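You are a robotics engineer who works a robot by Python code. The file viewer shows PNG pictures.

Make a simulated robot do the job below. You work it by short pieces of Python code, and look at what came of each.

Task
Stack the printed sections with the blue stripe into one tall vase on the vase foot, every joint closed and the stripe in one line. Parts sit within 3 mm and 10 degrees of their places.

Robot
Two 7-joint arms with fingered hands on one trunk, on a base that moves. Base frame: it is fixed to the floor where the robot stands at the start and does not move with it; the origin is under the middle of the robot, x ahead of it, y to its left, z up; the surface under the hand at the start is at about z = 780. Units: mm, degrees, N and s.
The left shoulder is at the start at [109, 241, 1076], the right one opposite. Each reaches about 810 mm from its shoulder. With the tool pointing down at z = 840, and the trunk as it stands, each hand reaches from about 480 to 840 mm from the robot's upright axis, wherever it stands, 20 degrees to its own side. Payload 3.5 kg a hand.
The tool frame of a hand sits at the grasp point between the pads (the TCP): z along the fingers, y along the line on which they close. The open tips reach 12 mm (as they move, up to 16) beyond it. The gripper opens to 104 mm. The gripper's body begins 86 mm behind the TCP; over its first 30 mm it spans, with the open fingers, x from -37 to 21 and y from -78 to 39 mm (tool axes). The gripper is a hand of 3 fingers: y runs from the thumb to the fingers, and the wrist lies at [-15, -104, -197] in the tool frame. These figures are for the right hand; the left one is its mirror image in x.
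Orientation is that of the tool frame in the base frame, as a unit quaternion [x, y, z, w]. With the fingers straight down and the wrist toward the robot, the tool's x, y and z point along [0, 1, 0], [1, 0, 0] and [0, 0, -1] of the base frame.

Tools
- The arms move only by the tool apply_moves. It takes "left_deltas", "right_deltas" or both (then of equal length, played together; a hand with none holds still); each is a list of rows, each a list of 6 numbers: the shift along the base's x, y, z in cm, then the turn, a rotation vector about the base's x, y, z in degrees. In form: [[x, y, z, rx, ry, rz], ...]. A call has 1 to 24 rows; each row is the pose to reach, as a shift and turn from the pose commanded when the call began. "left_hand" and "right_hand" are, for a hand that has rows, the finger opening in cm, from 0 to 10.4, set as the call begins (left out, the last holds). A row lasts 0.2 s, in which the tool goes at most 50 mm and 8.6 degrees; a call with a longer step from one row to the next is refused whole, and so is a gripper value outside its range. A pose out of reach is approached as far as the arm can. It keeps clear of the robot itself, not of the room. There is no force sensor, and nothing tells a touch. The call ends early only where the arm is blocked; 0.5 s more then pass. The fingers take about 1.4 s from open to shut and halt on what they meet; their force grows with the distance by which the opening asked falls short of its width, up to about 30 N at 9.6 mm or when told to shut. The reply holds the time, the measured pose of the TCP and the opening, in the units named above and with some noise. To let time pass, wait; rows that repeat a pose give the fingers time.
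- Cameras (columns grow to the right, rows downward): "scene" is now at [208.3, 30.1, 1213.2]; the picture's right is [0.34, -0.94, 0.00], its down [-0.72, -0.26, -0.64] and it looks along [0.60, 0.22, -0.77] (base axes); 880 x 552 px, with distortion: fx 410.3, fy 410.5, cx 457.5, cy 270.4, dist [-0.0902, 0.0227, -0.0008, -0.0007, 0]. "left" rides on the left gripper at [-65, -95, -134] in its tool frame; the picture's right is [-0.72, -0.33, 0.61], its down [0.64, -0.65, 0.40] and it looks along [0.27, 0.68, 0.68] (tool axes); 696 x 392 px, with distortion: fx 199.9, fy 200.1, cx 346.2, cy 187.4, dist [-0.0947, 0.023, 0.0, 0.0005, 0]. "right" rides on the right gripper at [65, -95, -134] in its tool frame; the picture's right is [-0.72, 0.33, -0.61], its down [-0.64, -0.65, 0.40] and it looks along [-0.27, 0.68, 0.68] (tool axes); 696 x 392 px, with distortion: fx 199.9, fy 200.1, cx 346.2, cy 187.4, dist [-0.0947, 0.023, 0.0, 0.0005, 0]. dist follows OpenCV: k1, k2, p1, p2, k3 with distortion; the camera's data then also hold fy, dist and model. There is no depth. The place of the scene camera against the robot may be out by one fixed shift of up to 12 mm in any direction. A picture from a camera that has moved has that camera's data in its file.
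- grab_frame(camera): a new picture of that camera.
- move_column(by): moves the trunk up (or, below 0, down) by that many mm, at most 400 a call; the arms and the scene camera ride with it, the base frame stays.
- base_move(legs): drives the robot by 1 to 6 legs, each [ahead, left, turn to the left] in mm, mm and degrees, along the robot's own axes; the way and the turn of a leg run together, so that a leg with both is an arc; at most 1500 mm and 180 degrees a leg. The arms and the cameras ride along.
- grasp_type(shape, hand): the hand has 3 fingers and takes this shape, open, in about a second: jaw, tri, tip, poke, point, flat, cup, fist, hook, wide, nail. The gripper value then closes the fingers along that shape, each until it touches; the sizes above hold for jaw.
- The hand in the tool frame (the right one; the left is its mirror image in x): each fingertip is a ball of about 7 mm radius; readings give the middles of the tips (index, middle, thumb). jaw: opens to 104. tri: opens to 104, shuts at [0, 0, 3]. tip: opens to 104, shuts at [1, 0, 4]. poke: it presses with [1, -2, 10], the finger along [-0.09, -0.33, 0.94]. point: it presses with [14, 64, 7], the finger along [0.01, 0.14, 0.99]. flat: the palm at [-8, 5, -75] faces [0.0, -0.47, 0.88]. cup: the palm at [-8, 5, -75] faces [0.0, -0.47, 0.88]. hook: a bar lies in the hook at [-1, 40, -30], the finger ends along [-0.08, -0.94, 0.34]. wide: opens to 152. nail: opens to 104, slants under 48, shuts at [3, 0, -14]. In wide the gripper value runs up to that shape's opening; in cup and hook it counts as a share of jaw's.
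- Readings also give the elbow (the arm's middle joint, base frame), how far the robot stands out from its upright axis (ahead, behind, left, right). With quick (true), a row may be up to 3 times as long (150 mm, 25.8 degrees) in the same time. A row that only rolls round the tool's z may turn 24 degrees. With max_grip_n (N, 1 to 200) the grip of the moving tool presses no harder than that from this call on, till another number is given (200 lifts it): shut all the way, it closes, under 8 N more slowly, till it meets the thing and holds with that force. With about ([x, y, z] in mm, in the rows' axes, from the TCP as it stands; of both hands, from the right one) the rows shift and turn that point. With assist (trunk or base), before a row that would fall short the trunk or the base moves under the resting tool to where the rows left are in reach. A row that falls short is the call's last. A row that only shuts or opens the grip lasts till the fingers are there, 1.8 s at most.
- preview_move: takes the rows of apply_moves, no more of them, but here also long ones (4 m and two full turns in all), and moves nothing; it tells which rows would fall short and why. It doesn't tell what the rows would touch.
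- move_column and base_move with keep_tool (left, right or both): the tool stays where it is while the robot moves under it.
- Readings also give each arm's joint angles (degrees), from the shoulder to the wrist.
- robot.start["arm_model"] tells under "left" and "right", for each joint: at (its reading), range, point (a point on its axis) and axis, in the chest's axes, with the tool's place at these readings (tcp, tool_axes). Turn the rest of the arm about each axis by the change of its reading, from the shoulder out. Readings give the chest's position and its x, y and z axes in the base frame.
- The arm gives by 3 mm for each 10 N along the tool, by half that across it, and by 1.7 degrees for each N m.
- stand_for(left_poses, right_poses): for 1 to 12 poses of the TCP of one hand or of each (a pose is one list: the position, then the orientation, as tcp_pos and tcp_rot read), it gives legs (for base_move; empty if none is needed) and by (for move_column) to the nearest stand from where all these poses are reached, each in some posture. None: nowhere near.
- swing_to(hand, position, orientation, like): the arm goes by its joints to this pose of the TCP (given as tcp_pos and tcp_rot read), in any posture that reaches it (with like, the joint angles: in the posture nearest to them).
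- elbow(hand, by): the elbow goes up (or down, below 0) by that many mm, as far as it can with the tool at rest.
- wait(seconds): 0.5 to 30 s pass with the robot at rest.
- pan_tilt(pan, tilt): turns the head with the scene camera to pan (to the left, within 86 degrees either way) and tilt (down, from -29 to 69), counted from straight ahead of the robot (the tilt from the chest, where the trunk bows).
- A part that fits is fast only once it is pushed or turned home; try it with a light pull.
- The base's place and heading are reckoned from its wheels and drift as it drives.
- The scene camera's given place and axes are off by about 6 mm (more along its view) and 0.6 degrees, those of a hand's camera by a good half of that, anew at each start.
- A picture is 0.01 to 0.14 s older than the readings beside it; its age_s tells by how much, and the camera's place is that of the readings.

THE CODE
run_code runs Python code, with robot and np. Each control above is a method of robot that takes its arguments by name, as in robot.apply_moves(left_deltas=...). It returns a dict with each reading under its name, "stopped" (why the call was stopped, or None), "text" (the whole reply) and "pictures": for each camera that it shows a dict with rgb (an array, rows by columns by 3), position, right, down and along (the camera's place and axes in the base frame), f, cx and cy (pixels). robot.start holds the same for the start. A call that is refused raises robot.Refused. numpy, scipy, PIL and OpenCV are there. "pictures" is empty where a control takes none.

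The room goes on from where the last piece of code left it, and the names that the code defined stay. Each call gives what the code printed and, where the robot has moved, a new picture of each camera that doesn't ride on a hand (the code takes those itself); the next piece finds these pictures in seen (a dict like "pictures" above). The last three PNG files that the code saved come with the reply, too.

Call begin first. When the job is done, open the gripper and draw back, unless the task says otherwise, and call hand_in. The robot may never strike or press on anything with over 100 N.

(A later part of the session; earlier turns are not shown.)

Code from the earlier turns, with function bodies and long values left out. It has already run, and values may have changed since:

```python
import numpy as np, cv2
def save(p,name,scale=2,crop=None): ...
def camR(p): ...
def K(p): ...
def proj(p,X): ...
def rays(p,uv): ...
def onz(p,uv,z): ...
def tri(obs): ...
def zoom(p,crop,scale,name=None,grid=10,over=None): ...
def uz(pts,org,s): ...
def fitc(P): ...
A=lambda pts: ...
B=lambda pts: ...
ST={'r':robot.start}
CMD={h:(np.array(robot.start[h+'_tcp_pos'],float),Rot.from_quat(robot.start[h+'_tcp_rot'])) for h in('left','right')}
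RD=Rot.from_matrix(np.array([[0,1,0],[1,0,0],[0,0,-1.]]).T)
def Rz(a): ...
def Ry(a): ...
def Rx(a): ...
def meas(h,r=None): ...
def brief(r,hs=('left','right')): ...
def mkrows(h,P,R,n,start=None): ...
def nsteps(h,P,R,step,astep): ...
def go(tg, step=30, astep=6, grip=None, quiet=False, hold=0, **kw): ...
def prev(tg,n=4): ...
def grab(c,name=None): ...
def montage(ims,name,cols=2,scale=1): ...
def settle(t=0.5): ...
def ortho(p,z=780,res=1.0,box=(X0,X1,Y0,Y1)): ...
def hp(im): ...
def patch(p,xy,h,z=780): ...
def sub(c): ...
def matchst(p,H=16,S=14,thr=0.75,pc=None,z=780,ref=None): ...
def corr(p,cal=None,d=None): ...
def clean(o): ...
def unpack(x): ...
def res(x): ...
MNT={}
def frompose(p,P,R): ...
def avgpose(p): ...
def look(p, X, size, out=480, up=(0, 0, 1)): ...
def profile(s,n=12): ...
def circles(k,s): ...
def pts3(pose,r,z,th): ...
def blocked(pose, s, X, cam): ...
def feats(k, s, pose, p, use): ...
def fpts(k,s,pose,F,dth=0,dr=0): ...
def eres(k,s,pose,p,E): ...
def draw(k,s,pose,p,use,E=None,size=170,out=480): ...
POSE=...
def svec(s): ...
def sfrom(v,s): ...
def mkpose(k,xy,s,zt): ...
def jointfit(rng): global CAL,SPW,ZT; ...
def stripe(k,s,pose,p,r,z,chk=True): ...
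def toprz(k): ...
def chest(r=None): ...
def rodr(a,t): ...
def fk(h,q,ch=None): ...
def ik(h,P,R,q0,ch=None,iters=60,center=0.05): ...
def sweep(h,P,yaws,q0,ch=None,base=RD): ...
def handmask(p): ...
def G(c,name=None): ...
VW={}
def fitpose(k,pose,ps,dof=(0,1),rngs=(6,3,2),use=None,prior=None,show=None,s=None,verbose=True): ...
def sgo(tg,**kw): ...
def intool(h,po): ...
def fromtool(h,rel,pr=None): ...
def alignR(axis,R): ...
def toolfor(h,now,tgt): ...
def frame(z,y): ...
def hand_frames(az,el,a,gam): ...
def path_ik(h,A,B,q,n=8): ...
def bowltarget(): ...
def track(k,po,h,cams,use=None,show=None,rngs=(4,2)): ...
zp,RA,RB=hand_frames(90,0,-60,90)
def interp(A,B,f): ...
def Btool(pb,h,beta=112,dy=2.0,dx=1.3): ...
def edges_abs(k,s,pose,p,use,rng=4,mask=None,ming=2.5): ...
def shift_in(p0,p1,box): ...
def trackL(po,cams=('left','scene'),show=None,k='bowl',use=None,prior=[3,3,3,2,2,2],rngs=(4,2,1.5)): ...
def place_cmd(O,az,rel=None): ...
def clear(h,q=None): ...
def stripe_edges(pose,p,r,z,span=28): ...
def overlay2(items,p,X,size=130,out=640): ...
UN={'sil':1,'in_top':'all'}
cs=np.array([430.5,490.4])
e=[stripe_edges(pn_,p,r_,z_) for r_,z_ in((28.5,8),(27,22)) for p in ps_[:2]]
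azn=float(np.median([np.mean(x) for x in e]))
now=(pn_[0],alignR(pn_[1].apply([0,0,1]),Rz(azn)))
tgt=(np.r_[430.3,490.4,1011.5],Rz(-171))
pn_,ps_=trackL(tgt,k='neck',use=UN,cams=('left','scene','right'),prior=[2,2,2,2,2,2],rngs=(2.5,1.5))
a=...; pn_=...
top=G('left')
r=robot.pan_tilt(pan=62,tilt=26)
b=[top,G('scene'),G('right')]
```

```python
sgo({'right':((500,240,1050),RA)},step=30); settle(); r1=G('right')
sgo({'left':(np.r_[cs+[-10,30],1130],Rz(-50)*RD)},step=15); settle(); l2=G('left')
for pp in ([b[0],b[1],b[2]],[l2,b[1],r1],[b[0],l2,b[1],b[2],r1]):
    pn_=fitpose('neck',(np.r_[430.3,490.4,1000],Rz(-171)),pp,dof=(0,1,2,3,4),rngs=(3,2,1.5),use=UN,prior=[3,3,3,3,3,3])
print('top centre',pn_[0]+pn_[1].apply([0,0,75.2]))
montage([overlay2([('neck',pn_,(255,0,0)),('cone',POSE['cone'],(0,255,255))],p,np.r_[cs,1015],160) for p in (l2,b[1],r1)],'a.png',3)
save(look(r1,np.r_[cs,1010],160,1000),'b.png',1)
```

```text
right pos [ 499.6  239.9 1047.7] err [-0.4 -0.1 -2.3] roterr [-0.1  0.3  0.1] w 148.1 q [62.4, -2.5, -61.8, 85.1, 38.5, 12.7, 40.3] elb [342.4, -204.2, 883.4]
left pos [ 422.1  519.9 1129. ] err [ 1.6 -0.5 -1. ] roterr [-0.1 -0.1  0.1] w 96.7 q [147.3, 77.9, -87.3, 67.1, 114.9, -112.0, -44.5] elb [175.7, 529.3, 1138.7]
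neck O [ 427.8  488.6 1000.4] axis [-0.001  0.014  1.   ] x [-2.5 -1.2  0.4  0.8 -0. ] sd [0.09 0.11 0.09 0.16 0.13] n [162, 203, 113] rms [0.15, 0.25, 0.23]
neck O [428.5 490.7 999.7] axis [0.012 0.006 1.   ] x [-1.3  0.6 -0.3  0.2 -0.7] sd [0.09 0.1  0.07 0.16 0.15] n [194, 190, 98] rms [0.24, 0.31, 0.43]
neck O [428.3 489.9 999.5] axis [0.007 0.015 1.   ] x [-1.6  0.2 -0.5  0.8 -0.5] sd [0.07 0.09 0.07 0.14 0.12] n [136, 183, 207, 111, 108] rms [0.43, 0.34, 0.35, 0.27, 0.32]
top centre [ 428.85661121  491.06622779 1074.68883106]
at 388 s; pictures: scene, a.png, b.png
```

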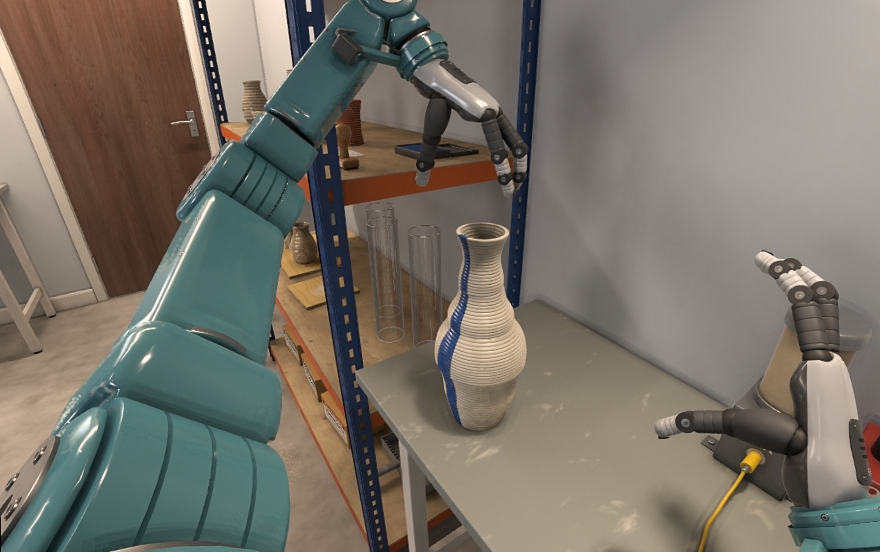

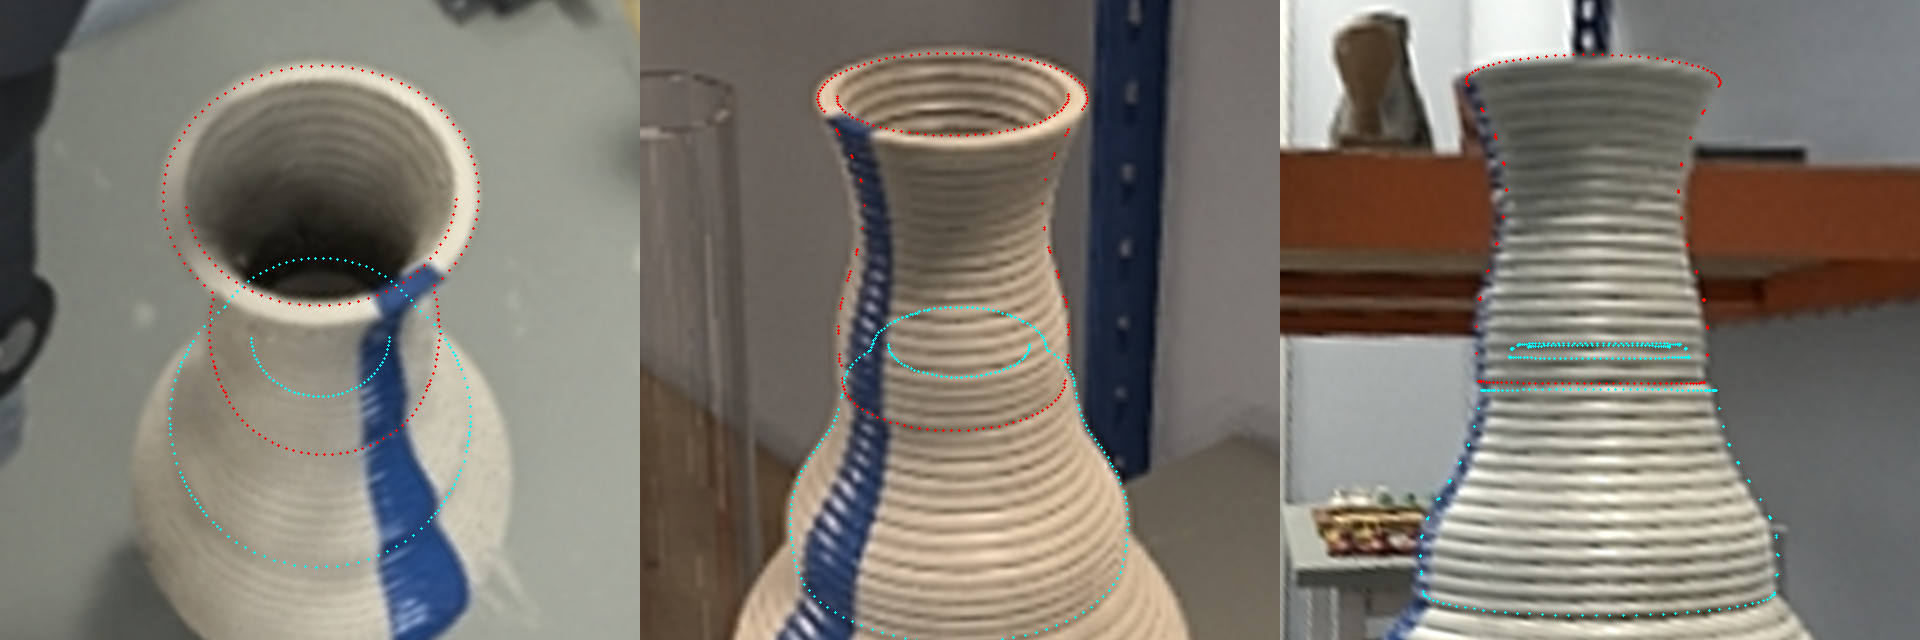

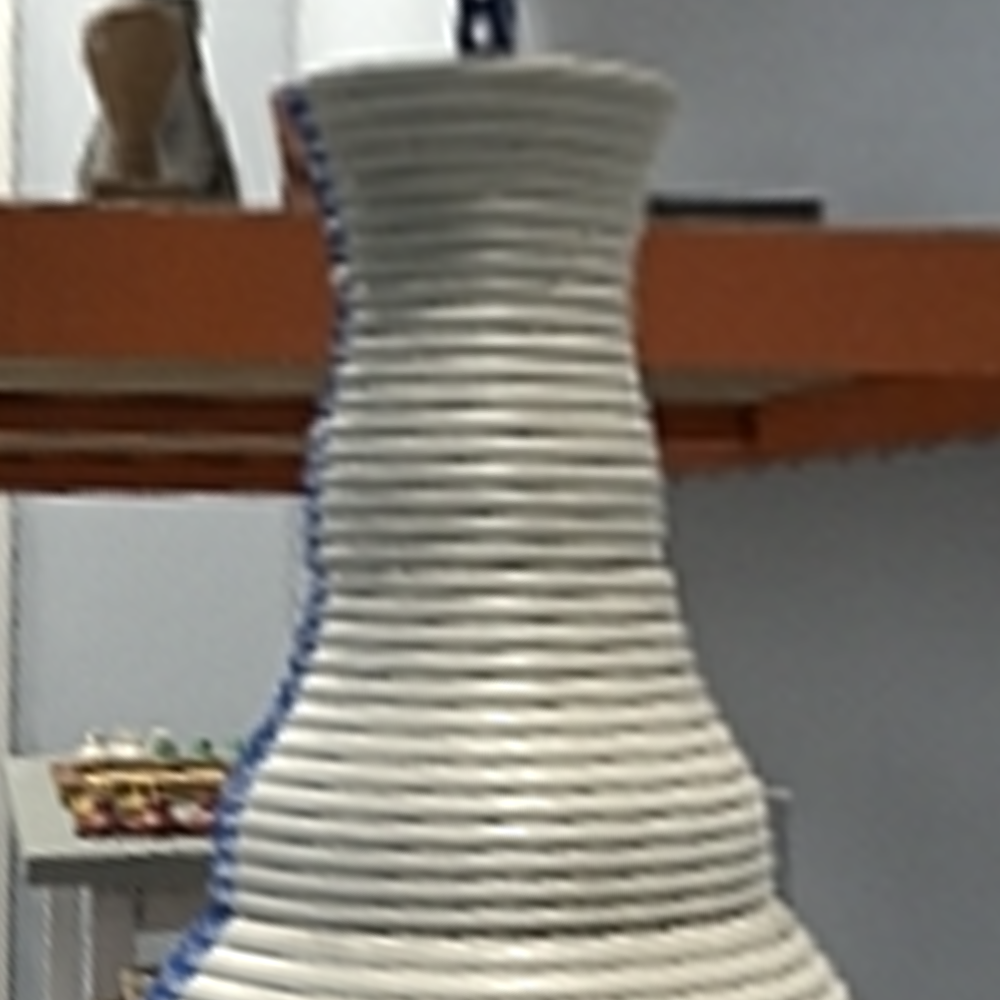

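```python
sgo({'right':((500,250,965),Rx(-25)*RA)},step=25,astep=5); settle(); r2=G('right'); print(fk('right',ST['r']['right_joint angles'])[2][[3,5]].round())
def sideview(p,s=4,W=200,z0=765,z1=1090):
    a=np.r_[cs,0]-np.r_[p['position'][:2],0]; a/=np.linalg.norm(a); rt=np.cross(a,[0,0,1])
    us=(np.arange(W*s)-(W*s-1)/2)/s; zs=z1-np.arange((z1-z0)*s)/s
    U,Z=np.meshgrid(us,zs); X=np.r_[cs,0]+U[...,None]*rt+Z[...,None]*np.array([0,0,1.])
    uv=proj(p,X.reshape(-1,3)).reshape(*U.shape,2).astype(np.float32)
    return cv2.remap(p['rgb'],uv[...,0],uv[...,1],cv2.INTER_CUBIC),us,zs,rt
im,us,zs,rt=sideview(r2); print(rt,r2['position'])
montage([im,sideview(b[1])[0]],'a.png',2)
rng=np.random.default_rng(0); best=[]
qL=ST['r']['left_joint angles']; VP=np.array([[cs[0],cs[1]+dy,z] for z,r_ in((780,42),(900,64),(1076,33)) for dy in(-r_,r_)])
dummy=dict(l2); HMd=cv2.dilate(l2['mask'].astype(np.uint8),np.ones((15,15)))>0
for i in range(6000):
    cam=np.array([rng.uniform(130,250),rng.uniform(380,520),rng.uniform(900,1020)])
    R=Rz(rng.uniform(-30,60))*Ry(rng.uniform(-70,0))*Rx(rng.uniform(-60,60))*RD
    P=cam-R.apply(MNT['left'][0]); q=frompose(dummy,P,R)
    if ((VP-cam)@q['along']).min()<60: continue
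    uv=proj(q,VP)
    if uv[:,0].min()<8 or uv[:,0].max()>688 or uv[:,1].min()<8 or uv[:,1].max()>384: continue
    if HMd[uv[:,1].astype(int),uv[:,0].astype(int)].any(): continue
    tips=P+R.apply([[0,60,5],[0,-60,5],[0,70,-40]])
    if np.linalg.norm(tips[:,:2]-cs,axis=1).min()<64+60 or tips[:,2].min()<850 or tips[:,1].max()>660: continue
    qq,e,pts,mg=ik('left',P,R,qL,iters=30)
    if e<1 and mg>8: best.append((mg,P.round(),R,cam.round(),qq.round(),pts[3].round(),pts[5].round()))
    if len(best)>25: break
best.sort(key=lambda x:-x[0])
for x in best[:8]: print(round(x[0]),x[1],np.degrees((x[2]*RD.inv()).as_rotvec()).round(),*x[3:])
```

```text
right pos [499.5 249.9 964.8] err [-0.5 -0.1 -0.2] roterr [ 0.3 -0.  -0.1] w 148.1 q [68.8, 2.4, -68.8, 88.0, 38.7, -6.7, 40.6] elb [360.9, -228.4, 905.4]
[[ 361. -227.  906.]
 [ 459.   30.  959.]]
[ 0.99604169 -0.08888725  0.        ] [396.07939221 104.69383057 977.78080694]
at 390 s; pictures: scene, a.png
```

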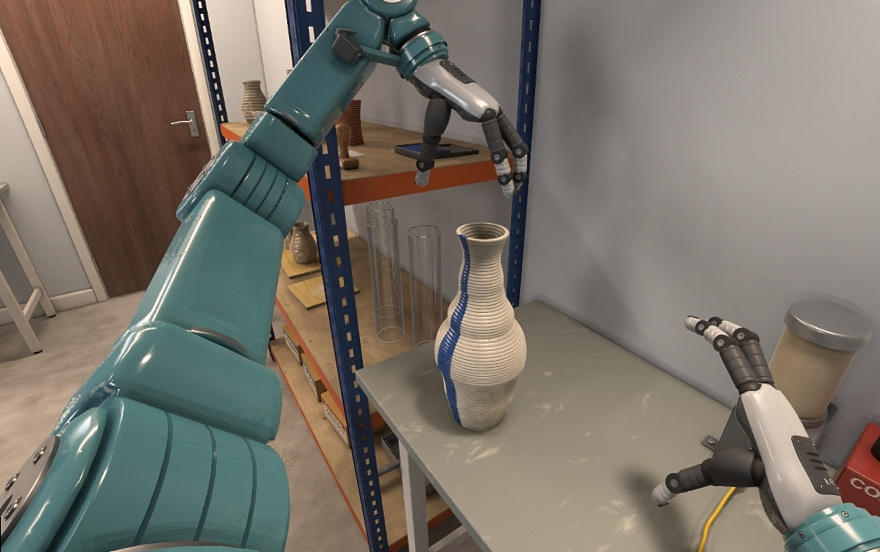

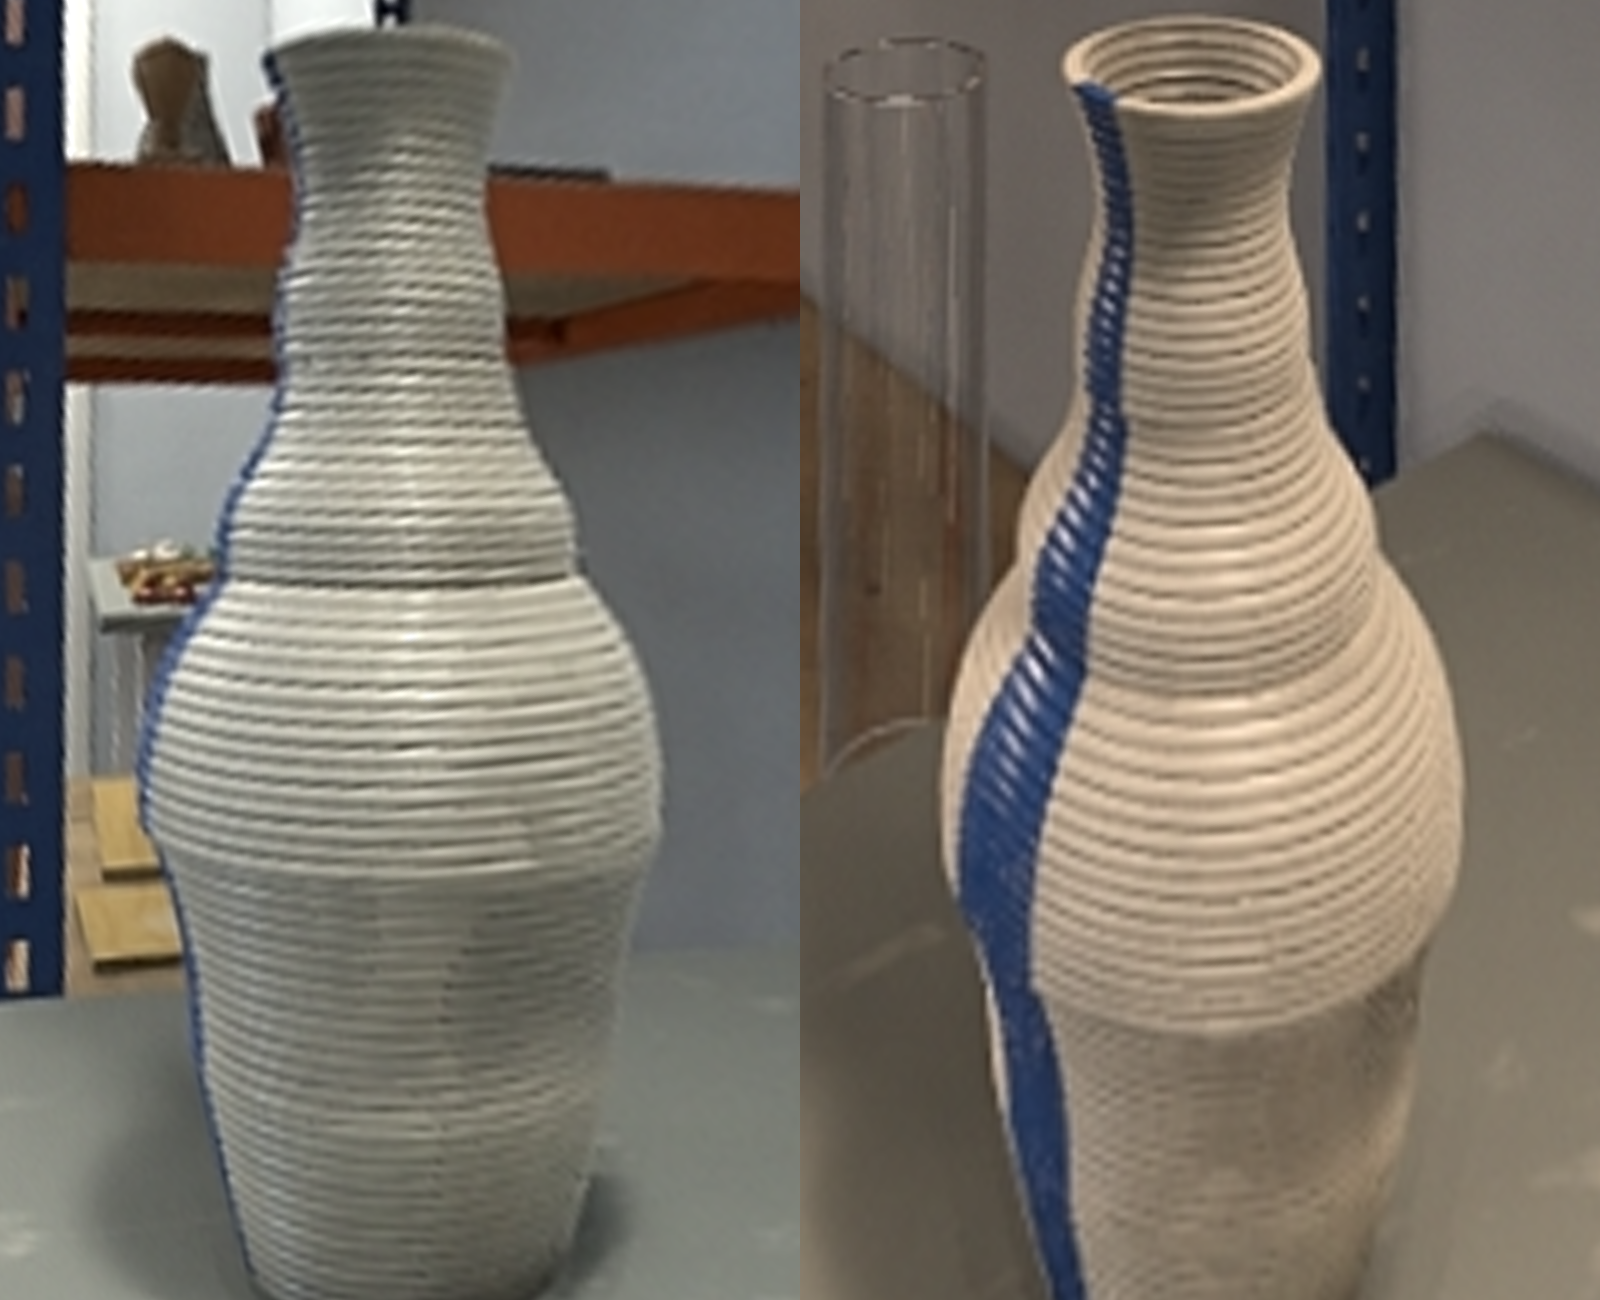

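```python
from scipy.ndimage import gaussian_filter
def centres(p,show=None):
    im,us,zs,rt=sideview(p); L=np.log(gaussian_filter(im.astype(np.float32),(5,1.5,0))+15)
    ch=[L.mean(2)*60,(L[...,0]-L[...,2])*200,(L[...,0]-L[...,1])*300]; Gm=np.sqrt(sum(np.gradient(c,axis=1)**2 for c in ch))
    out={}
    for k,z0,z1,rf in (('neck',1006,1024,lambda z:28.8-(z-1006)*.03),('cone',951,962,lambda z:44.5),('bowl',893,905,lambda z:65.3)):
        rows=np.where((zs>z0)&(zs<z1))[0]; g=Gm[rows].mean(0); r_=rf((z0+z1)/2); e=[]
        for sgn in(-1,1):
            w=np.where(np.abs(us-sgn*r_)<4.5)[0]; pk=[i for i in w if g[i]>=g[i-1] and g[i]>=g[i+1] and g[i]>0.45*g[w].max()]
            e.append(us[pk[0] if sgn<0 else pk[-1]] if pk else np.nan)
        out[k]=(round((e[0]+e[1])/2,2),round(e[1]-e[0],1))
    return out
print(centres(r2),centres(r1),centres(b[2]))
sgo({'left':((300,490,1135),Rz(0)*RD)},step=20,astep=6)
r=robot.grasp_type(shape='poke',hand='left'); ST['r']=r; print(r['left_fingertips'],r['left_gripper_width'])
for yaw in (0,20,35):
  for pit in (45,60,75):
    R=Rz(yaw)*Ry(-pit)*RD; q,e,mg,pts=path_ik('left',CMD['left'],(np.array([385,490,1012.]),R),r['left_joint angles'])
    print(yaw,pit,'err %.0f mg %.0f'%(e,mg),q.round(),pts[3].round(),pts[5].round())
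```

```text
{'neck': (np.float64(-2.88), np.float64(59.5)), 'cone': (np.float64(-0.62), np.float64(89.0)), 'bowl': (np.float64(0.0), np.float64(130.8))} {'neck': (np.float64(-2.88), np.float64(57.0)), 'cone': (np.float64(0.25), np.float64(91.2)), 'bowl': (np.float64(nan), np.float64(nan))} {'neck': (np.float64(-2.25), np.float64(57.2)), 'cone': (np.float64(-0.88), np.float64(89.0)), 'bowl': (np.float64(-2.38), np.float64(134.5))}
left pos [ 298.9  490.7 1136. ] err [-1.1  0.7  1. ] roterr [ 0.2 -0.1  0.1] w 96.7 q [123.4, 99.9, -43.5, 110.5, 103.6, -115.3, 14.8] elb [70.7, 540.2, 1083.0]
[[-2.3, 4.1, 4.8], [9.0, -2.6, -41.6], [-10.3, 0.5, -39.1]] 0.1
0 45 err 0 mg 7 [119. 140. -93. 136. 100. -21. -12.] [ -98.  455. 1020.] [ 172.  505. 1078.]
0 60 err 32 mg 2 [ 134.  145. -107.  135.  122.  -15.  -48.] [-88. 436. 953.] [ 173.  503. 1027.]
0 75 err 126 mg 2 [ 148.  145. -118.  132.  154.  -20.  -91.] [-50. 434. 904.] [205. 503. 998.]
20 45 err 126 mg 2 [118. 141. -94. 142.  30. -36.  57.] [-100.  453. 1020.] [ 174.  476. 1074.]
20 60 err 104 mg 2 [ 127.  145. -112.  142.   -9.  -25.   78.] [-101.  435.  976.] [ 175.  467. 1010.]
20 75 err 115 mg 2 [ 145.  145. -128.  142.  -48.  -12.   95.] [-56. 432. 908.] [213. 442. 983.]
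35 45 err 261 mg 2 [111. 136. -92. 142.  12. -63.  80.] [ -85.  472. 1051.] [ 194.  470. 1074.]
35 60 err 267 mg 2 [ 108.  138. -111.  142.  -28.  -61.   97.] [ -95.  463. 1050.] [180. 461. 998.]
35 75 err 238 mg 2 [ 103.  123. -126.  142.  -61.  -78.  114.] [ -37.  505. 1062.] [202. 423. 942.]
at 394 s; pictures: scene
```

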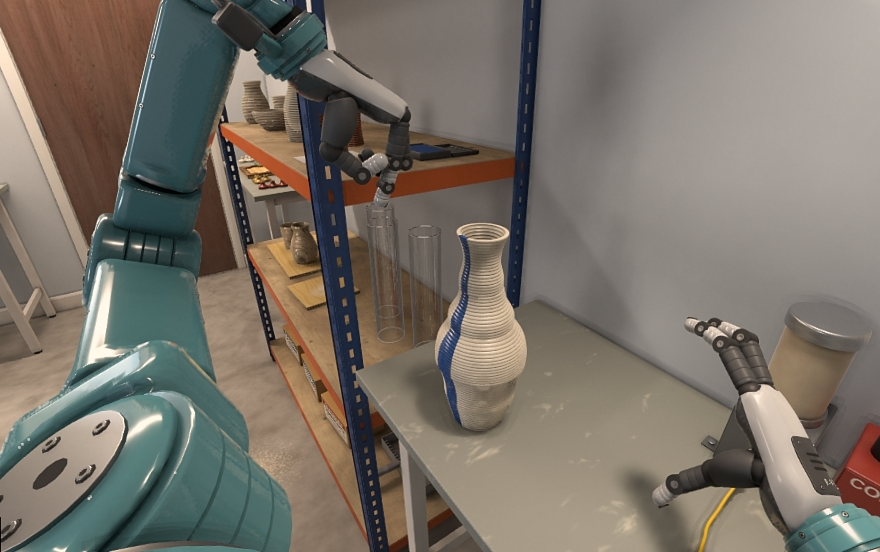

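```python
print('tripod foot',onz(VW['f0l'],np.array([[1075,145],[1262,203]])/2,0).round())
q0=ST['r']['left_joint angles']
for yaw in (-20,-35,-50):
  for pit in (35,45,55):
    R=Rz(yaw)*Ry(-pit)*RD
    for X in (350,388):
        q,e,mg,pts=path_ik('left',CMD['left'],(np.array([X,490,1012.]),R),q0)
        print(yaw,pit,X,'err %.0f mg %.0f'%(e,mg),q.round(),pts[3].round(),pts[5].round())
```

```text
tripod foot [[-641.  172.    0.]
 [-488.  526.    0.]]
-20 35 350 err 0 mg 12 [132. 135. -88. 120. 125. -58. -38.] [-61. 475. 986.] [ 168.  572. 1114.]
-20 35 388 err 0 mg 19 [129. 128. -91. 118. 124. -51. -37.] [ -40.  495. 1006.] [ 206.  572. 1114.]
-20 45 350 err 0 mg 7 [138. 140. -94. 120. 131. -54. -48.] [-67. 457. 956.] [ 155.  577. 1078.]
-20 45 388 err 0 mg 14 [136. 133. -98. 118. 130. -47. -47.] [-47. 479. 973.] [ 193.  577. 1078.]
-20 55 350 err 0 mg 2 [ 143.  145. -100.  119.  138.  -52.  -58.] [-66. 438. 927.] [ 147.  580. 1040.]
-20 55 388 err 0 mg 9 [ 144.  138. -105.  118.  137.  -45.  -58.] [-47. 461. 938.] [ 185.  580. 1040.]
-35 35 350 err 0 mg 20 [134. 127. -92. 108. 136. -70. -52.] [-29. 498. 995.] [ 196.  616. 1114.]
-35 35 388 err 0 mg 21 [133. 121. -95. 105. 137. -65. -53.] [  -5.  514. 1010.] [ 234.  616. 1114.]
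-35 45 350 err 0 mg 16 [141. 131. -98. 107. 142. -69. -59.] [-32. 486. 966.] [ 184.  625. 1078.]
-35 45 388 err 0 mg 21 [ 141.  125. -102.  105.  142.  -63.  -60.] [-10. 503. 980.] [ 222.  625. 1078.]
-35 55 350 err 0 mg 12 [ 147.  135. -104.  106.  147.  -68.  -65.] [-30. 472. 938.] [ 177.  629. 1040.]
-35 55 388 err 0 mg 17 [ 148.  130. -109.  104.  147.  -63.  -67.] [ -9. 489. 948.] [ 215.  629. 1040.]
-50 35 350 err 0 mg 19 [133. 118. -95.  96. 145. -83. -64.] [   7.  520. 1016.] [ 234.  652. 1114.]
-50 35 388 err 0 mg 17 [132. 112. -97.  92. 147. -79. -66.] [  34.  531. 1031.] [ 272.  652. 1114.]
-50 45 350 err 0 mg 13 [ 141.  121. -102.   94.  151.  -82.  -68.] [  6. 512. 990.] [ 224.  663. 1078.]
-50 45 388 err 0 mg 11 [ 141.  115. -107.   90.  153.  -78.  -71.] [  30.  525. 1006.] [ 262.  663. 1078.]
-50 55 350 err 0 mg 9 [ 148.  125. -109.   92.  155.  -82.  -72.] [  7. 503. 963.] [ 219.  669. 1040.]
-50 55 388 err 0 mg 6 [ 150.  119. -115.   89.  158.  -78.  -75.] [ 31. 517. 978.] [ 257.  669. 1040.]
at 394 s; pictures: none, as the robot has not moved
```

```python
Rp=Rz(-20)*Ry(-45)*RD; tip=np.array(ST['r']['left_fingertips'][0])
def ball(): P,R=meas('left'); return P+R.apply(ST['r']['left_fingertips'][0])
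def toball(X): return np.array(X,float)-Rp.apply(tip),Rp
sgo({'left':((310,490,1080),Rz(-15)*Ry(-20)*RD)},step=15,astep=4)
sgo({'left':toball((352,490.3,1012))},step=12,astep=4)
sgo({'right':((500,250,1050),RA)},step=25,astep=5)
sgo({'left':toball((378,490.3,1011))},step=5); settle()
n0=G('right'); l=G('left'); s_=G('scene'); print(ball(),centres(n0))
montage([look(p,np.r_[cs-[20,0],1020],170,640) for p in (l,s_,n0)],'a.png',3)
```

```text
left pos [ 311.6  489.9 1080.6] err [ 1.6 -0.1  0.6] roterr [-0.2 -0.3 -0.2] w 0.1 q [130.4, 123.8, -65.0, 118.1, 116.9, -82.2, -13.1] elb [-26.2, 504.9, 1019.8]
left pos [ 347.5  494.9 1012.3] err [ 0.6  0.3 -0.2] roterr [ 0.1 -0.1  0.2] w 0.1 q [148.9, 140.6, -95.0, 119.2, 123.6, -62.2, -41.5] elb [-43.3, 452.5, 922.1]
right pos [ 498.3  249.  1049.9] err [-1.7 -1.  -0.1] roterr [-0.   0.2  0.2] w 148.1 q [63.6, -4.0, -62.7, 83.1, 41.7, 13.5, 37.6] elb [342.5, -195.7, 888.1]
left pos [ 372.2  494.7 1010.6] err [-0.7  0.1 -0.9] roterr [ 0.2 -0.   0.2] w 0.1 q [146.8, 136.9, -98.6, 118.4, 123.2, -56.4, -42.1] elb [-37.4, 467.2, 936.7]
[ 373.51492535  490.87566126 1008.46850819] {'neck': (np.float64(-3.5), np.float64(56.8)), 'cone': (np.float64(-0.62), np.float64(90.5)), 'bowl': (np.float64(nan), np.float64(nan))}
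at 402 s; pictures: scene, a.png
```

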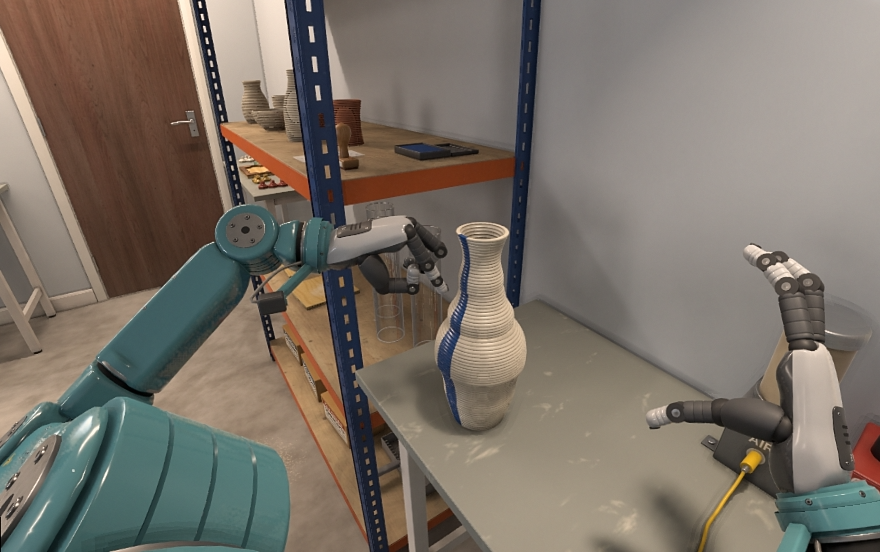

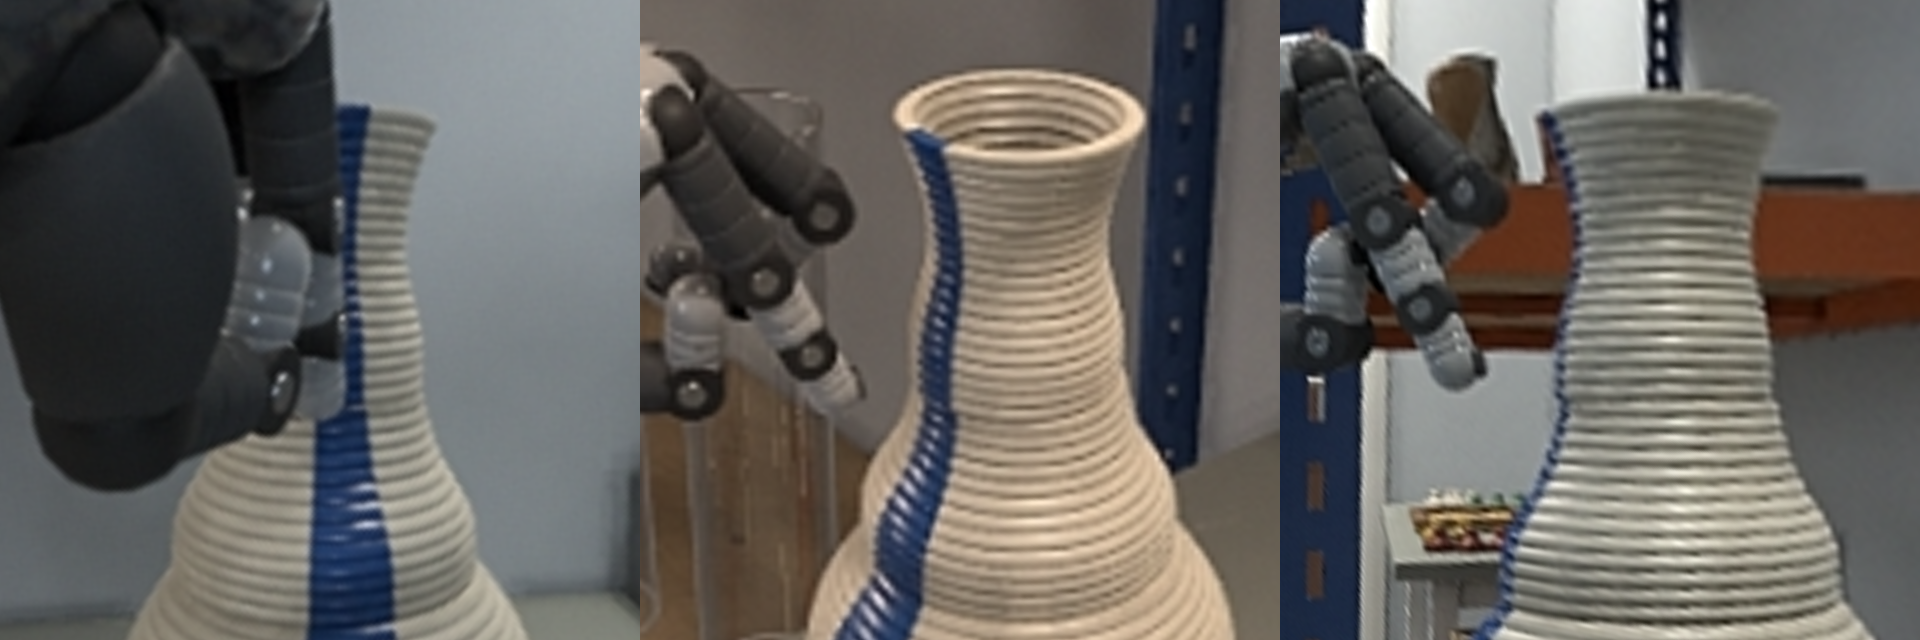

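```python
tip=np.array(ST['r']['left_fingertips'][0]); print(tip)
Rp=Rz(-26)*Ry(-59)*RD
sgo({'left':toball((372,490.3,1011))},step=5,astep=3)
sgo({'left':toball((384,490.3,1011))},step=3); settle()
n0=G('right'); l=G('left'); s_=G('scene'); print(ball(),centres(n0))
montage([look(p,np.r_[cs-[20,0],1020],170,640) for p in (l,s_,n0)],'a.png',3)
```

```text
[-3.1  0.2  3.2]
left pos [ 370.3  493.1 1011.5] err [-0.5 -1.2 -1. ] roterr [-0.   0.  -0.2] w 0.1 q [152.6, 140.3, -106.0, 111.6, 140.0, -58.0, -61.0] elb [-28.5, 456.1, 909.2]
left pos [ 383.7  494.7 1013.1] err [0.9 0.4 0.6] roterr [-0.   0.  -0.2] w 0.1 q [153.5, 138.6, -107.8, 110.9, 139.5, -56.4, -61.1] elb [-19.0, 461.2, 910.4]
[ 384.78363924  490.66172552 1011.72306486] {'neck': (np.float64(-3.38), np.float64(56.5)), 'cone': (np.float64(-0.62), np.float64(90.5)), 'bowl': (np.float64(nan), np.float64(nan))}
at 405 s; pictures: scene, a.png
```

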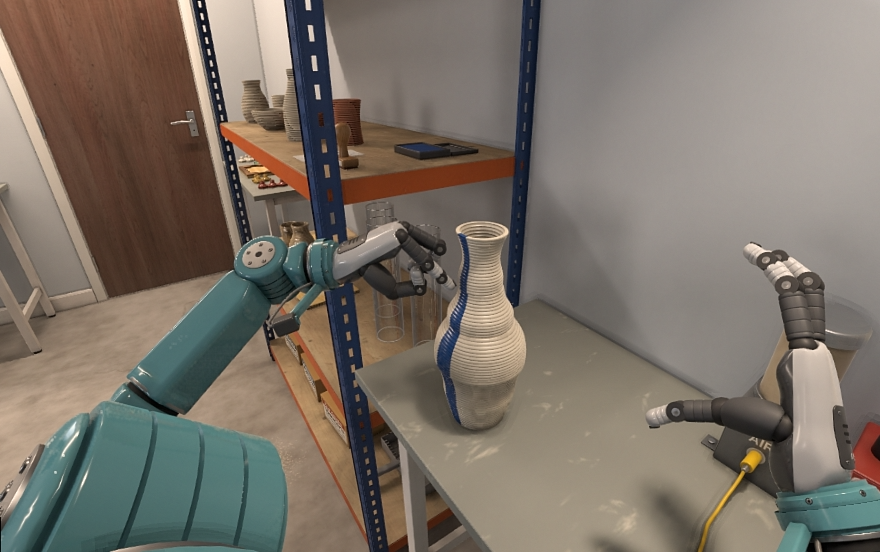

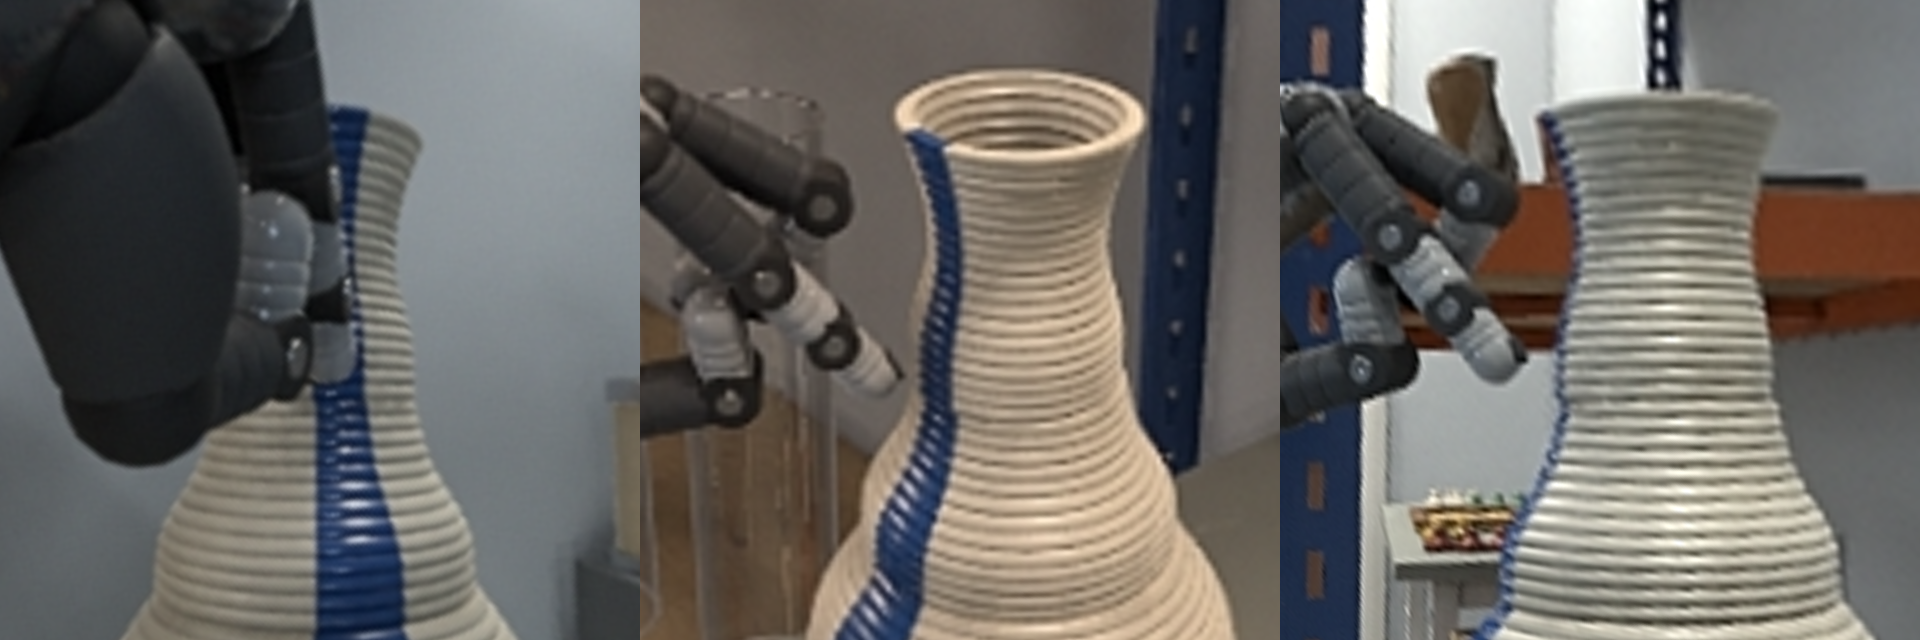

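```python
def redge(p,pref):
    im,us,zs,_=sideview(frompose_like(p,pref)); g=im.astype(np.float32)[...,1]; out=[]
    for z0,z1,u0,u1 in ((1045,1070,14,36),(1003,1024,18,36),(975,995,22,42),(950,965,36,52)):
        out.append(g[(zs>z0)&(zs<z1)][:,(us>u0)&(us<u1)])
    return out
def frompose_like(p,pref):
    q=dict(pref); q['rgb']=p['rgb']; return q
def shifts(p):
    A=redge(n0,n0); B=redge(p,n0); res_=[]
    for a,b_ in zip(A,B):
        a=np.gradient(gaussian_filter(a,(6,2)),axis=1); b_=np.gradient(gaussian_filter(b_,(6,2)),axis=1)
        c=[(a[:,18:-18]*np.roll(b_,-d,1)[:,18:-18]).sum() for d in range(-6,19)]; j=int(np.argmax(c))
        d=j-6+(.5*(c[j-1]-c[j+1])/(c[j-1]-2*c[j]+c[j+1]) if 0<j<len(c)-1 else 0); res_.append(round(float(d/4),2))
    return res_
x=384
for dx in [4,2]+[0.8]*10:
    x+=dx; go({'left':toball((x,490.3,1010))},step=0.8 if dx<1 else 1.5,quiet=True); settle()
    p=G('right'); sh=shifts(p); print(round(x,1),ball().round(1),sh)
    if sh[1]>1.9 or sh[0]>2.6 or sh[2]>1.2: break
montage([look(q,np.r_[cs-[20,0],1020],170,640) for q in (n0,p)],'a.png',2)
```

```text
388 [ 388.4  490.1 1011.2] [0.01, -0.04, -0.02, -0.07]
390 [ 389.3  488.8 1010.7] [-0.01, -0.02, -0.01, -0.03]
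390.8 [ 390.1  490.5 1011. ] [-0.02, -0.03, -0.0, 0.02]
391.6 [ 390.   490.5 1010.9] [-0.01, -0.03, -0.02, -0.03]
392.4 [ 391.4  491.6 1009.8] [0.28, 0.1, -0.02, -0.06]
393.2 [ 392.4  489.6 1009.7] [1.17, 1.12, 0.03, 0.1]
394.0 [ 394.1  490.  1010. ] [2.02, 1.91, 0.14, 0.17]
at 413 s; pictures: scene, a.png
```

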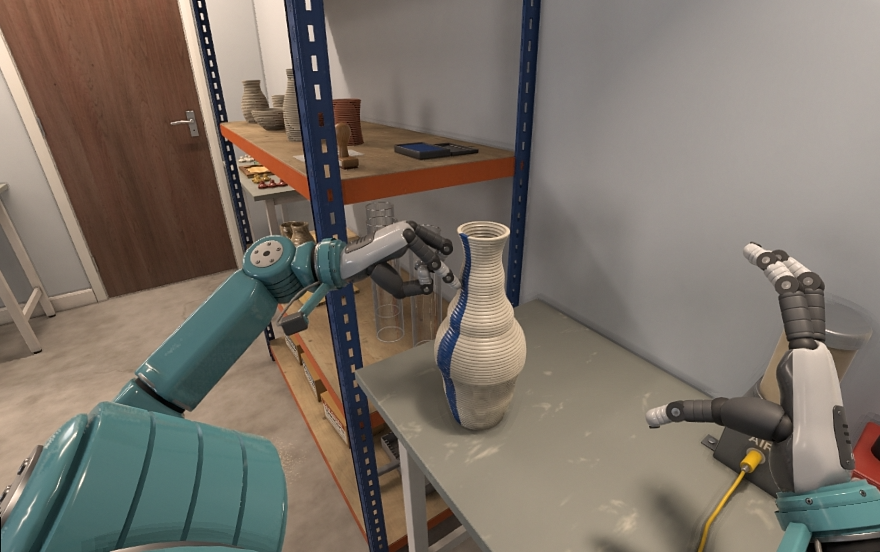

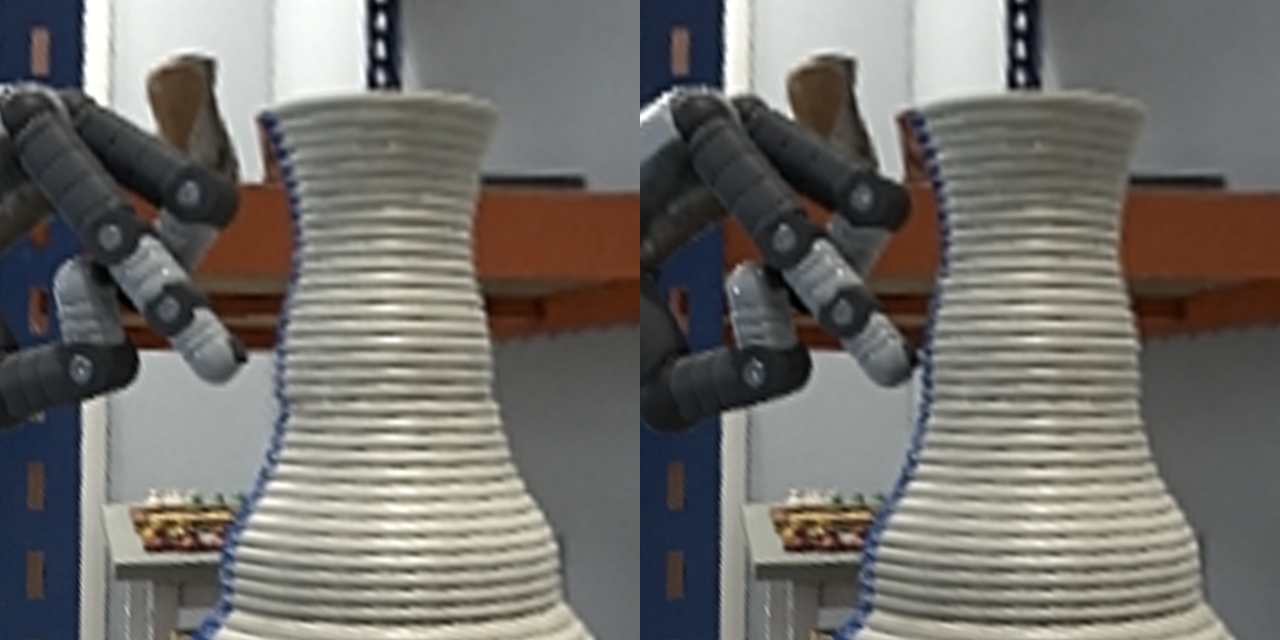

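```python
go({'left':toball((384,490.3,1010))},step=2,quiet=True)
sgo({'left':toball((340,500,1012))},step=10); settle(); print('stays',shifts(G('right')))
sgo({'left':(CMD['left'][0]+[-5,55,0],Rz(-16)*Ry(-42)*RD)},step=12,astep=4)
sgo({'right':((500,250,965),Rx(-25)*RA)},step=25,astep=5); settle()
fl=G('left'); fr=G('right'); fs=G('scene')
print(fl['position'],sideview(fl)[3]); print(centres(fl),centres(fr),centres(fs))
ims=[]
for p in (fl,fs,fr):
    im=sideview(p,W=160,z0=750)[0].copy(); im[::12,320]=(255,0,0); im[1::12,320]=(255,0,0); im[2::12,320]=(255,0,0); ims.append(im)
montage(ims,'a.png',3)
```

```text
left pos [ 339.5  503.8 1013.7] err [ 0.7 -0.2  0.2] roterr [-0. -0. -0.] w 0.1 q [150.9, 143.2, -101.0, 110.4, 142.1, -63.5, -61.1] elb [-42.0, 445.3, 908.9]
stays [1.84, 1.8, 0.1, 0.15]
left pos [ 336.2  559.9 1014.4] err [2.4 0.9 0.9] roterr [ 0.1  0.2 -0. ] w 0.1 q [136.2, 135.7, -89.8, 106.7, 131.3, -61.2, -50.1] elb [-59.4, 470.3, 971.1]
right pos [500.2 249.2 962.2] err [ 0.2 -0.8 -2.8] roterr [-0.1  0.1 -0.1] w 148.1 q [68.3, 2.2, -67.9, 88.2, 43.8, -7.7, 34.9] elb [361.5, -224.8, 901.9]
[ 166.0745848   540.07771773 1048.96614999] [-0.18464022 -0.98280618  0.        ]
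{'neck': (np.float64(1.25), np.float64(55.8)), 'cone': (np.float64(1.25), np.float64(89.8)), 'bowl': (np.float64(2.0), np.float64(130.2))} {'neck': (np.float64(-0.75), np.float64(59.2)), 'cone': (np.float64(-0.5), np.float64(88.8)), 'bowl': (np.float64(0.25), np.float64(130.8))} {'neck': (np.float64(3.88), np.float64(57.5)), 'cone': (np.float64(-0.75), np.float64(90.2)), 'bowl': (np.float64(-0.38), np.float64(131.5))}
at 420 s; pictures: scene, a.png
```

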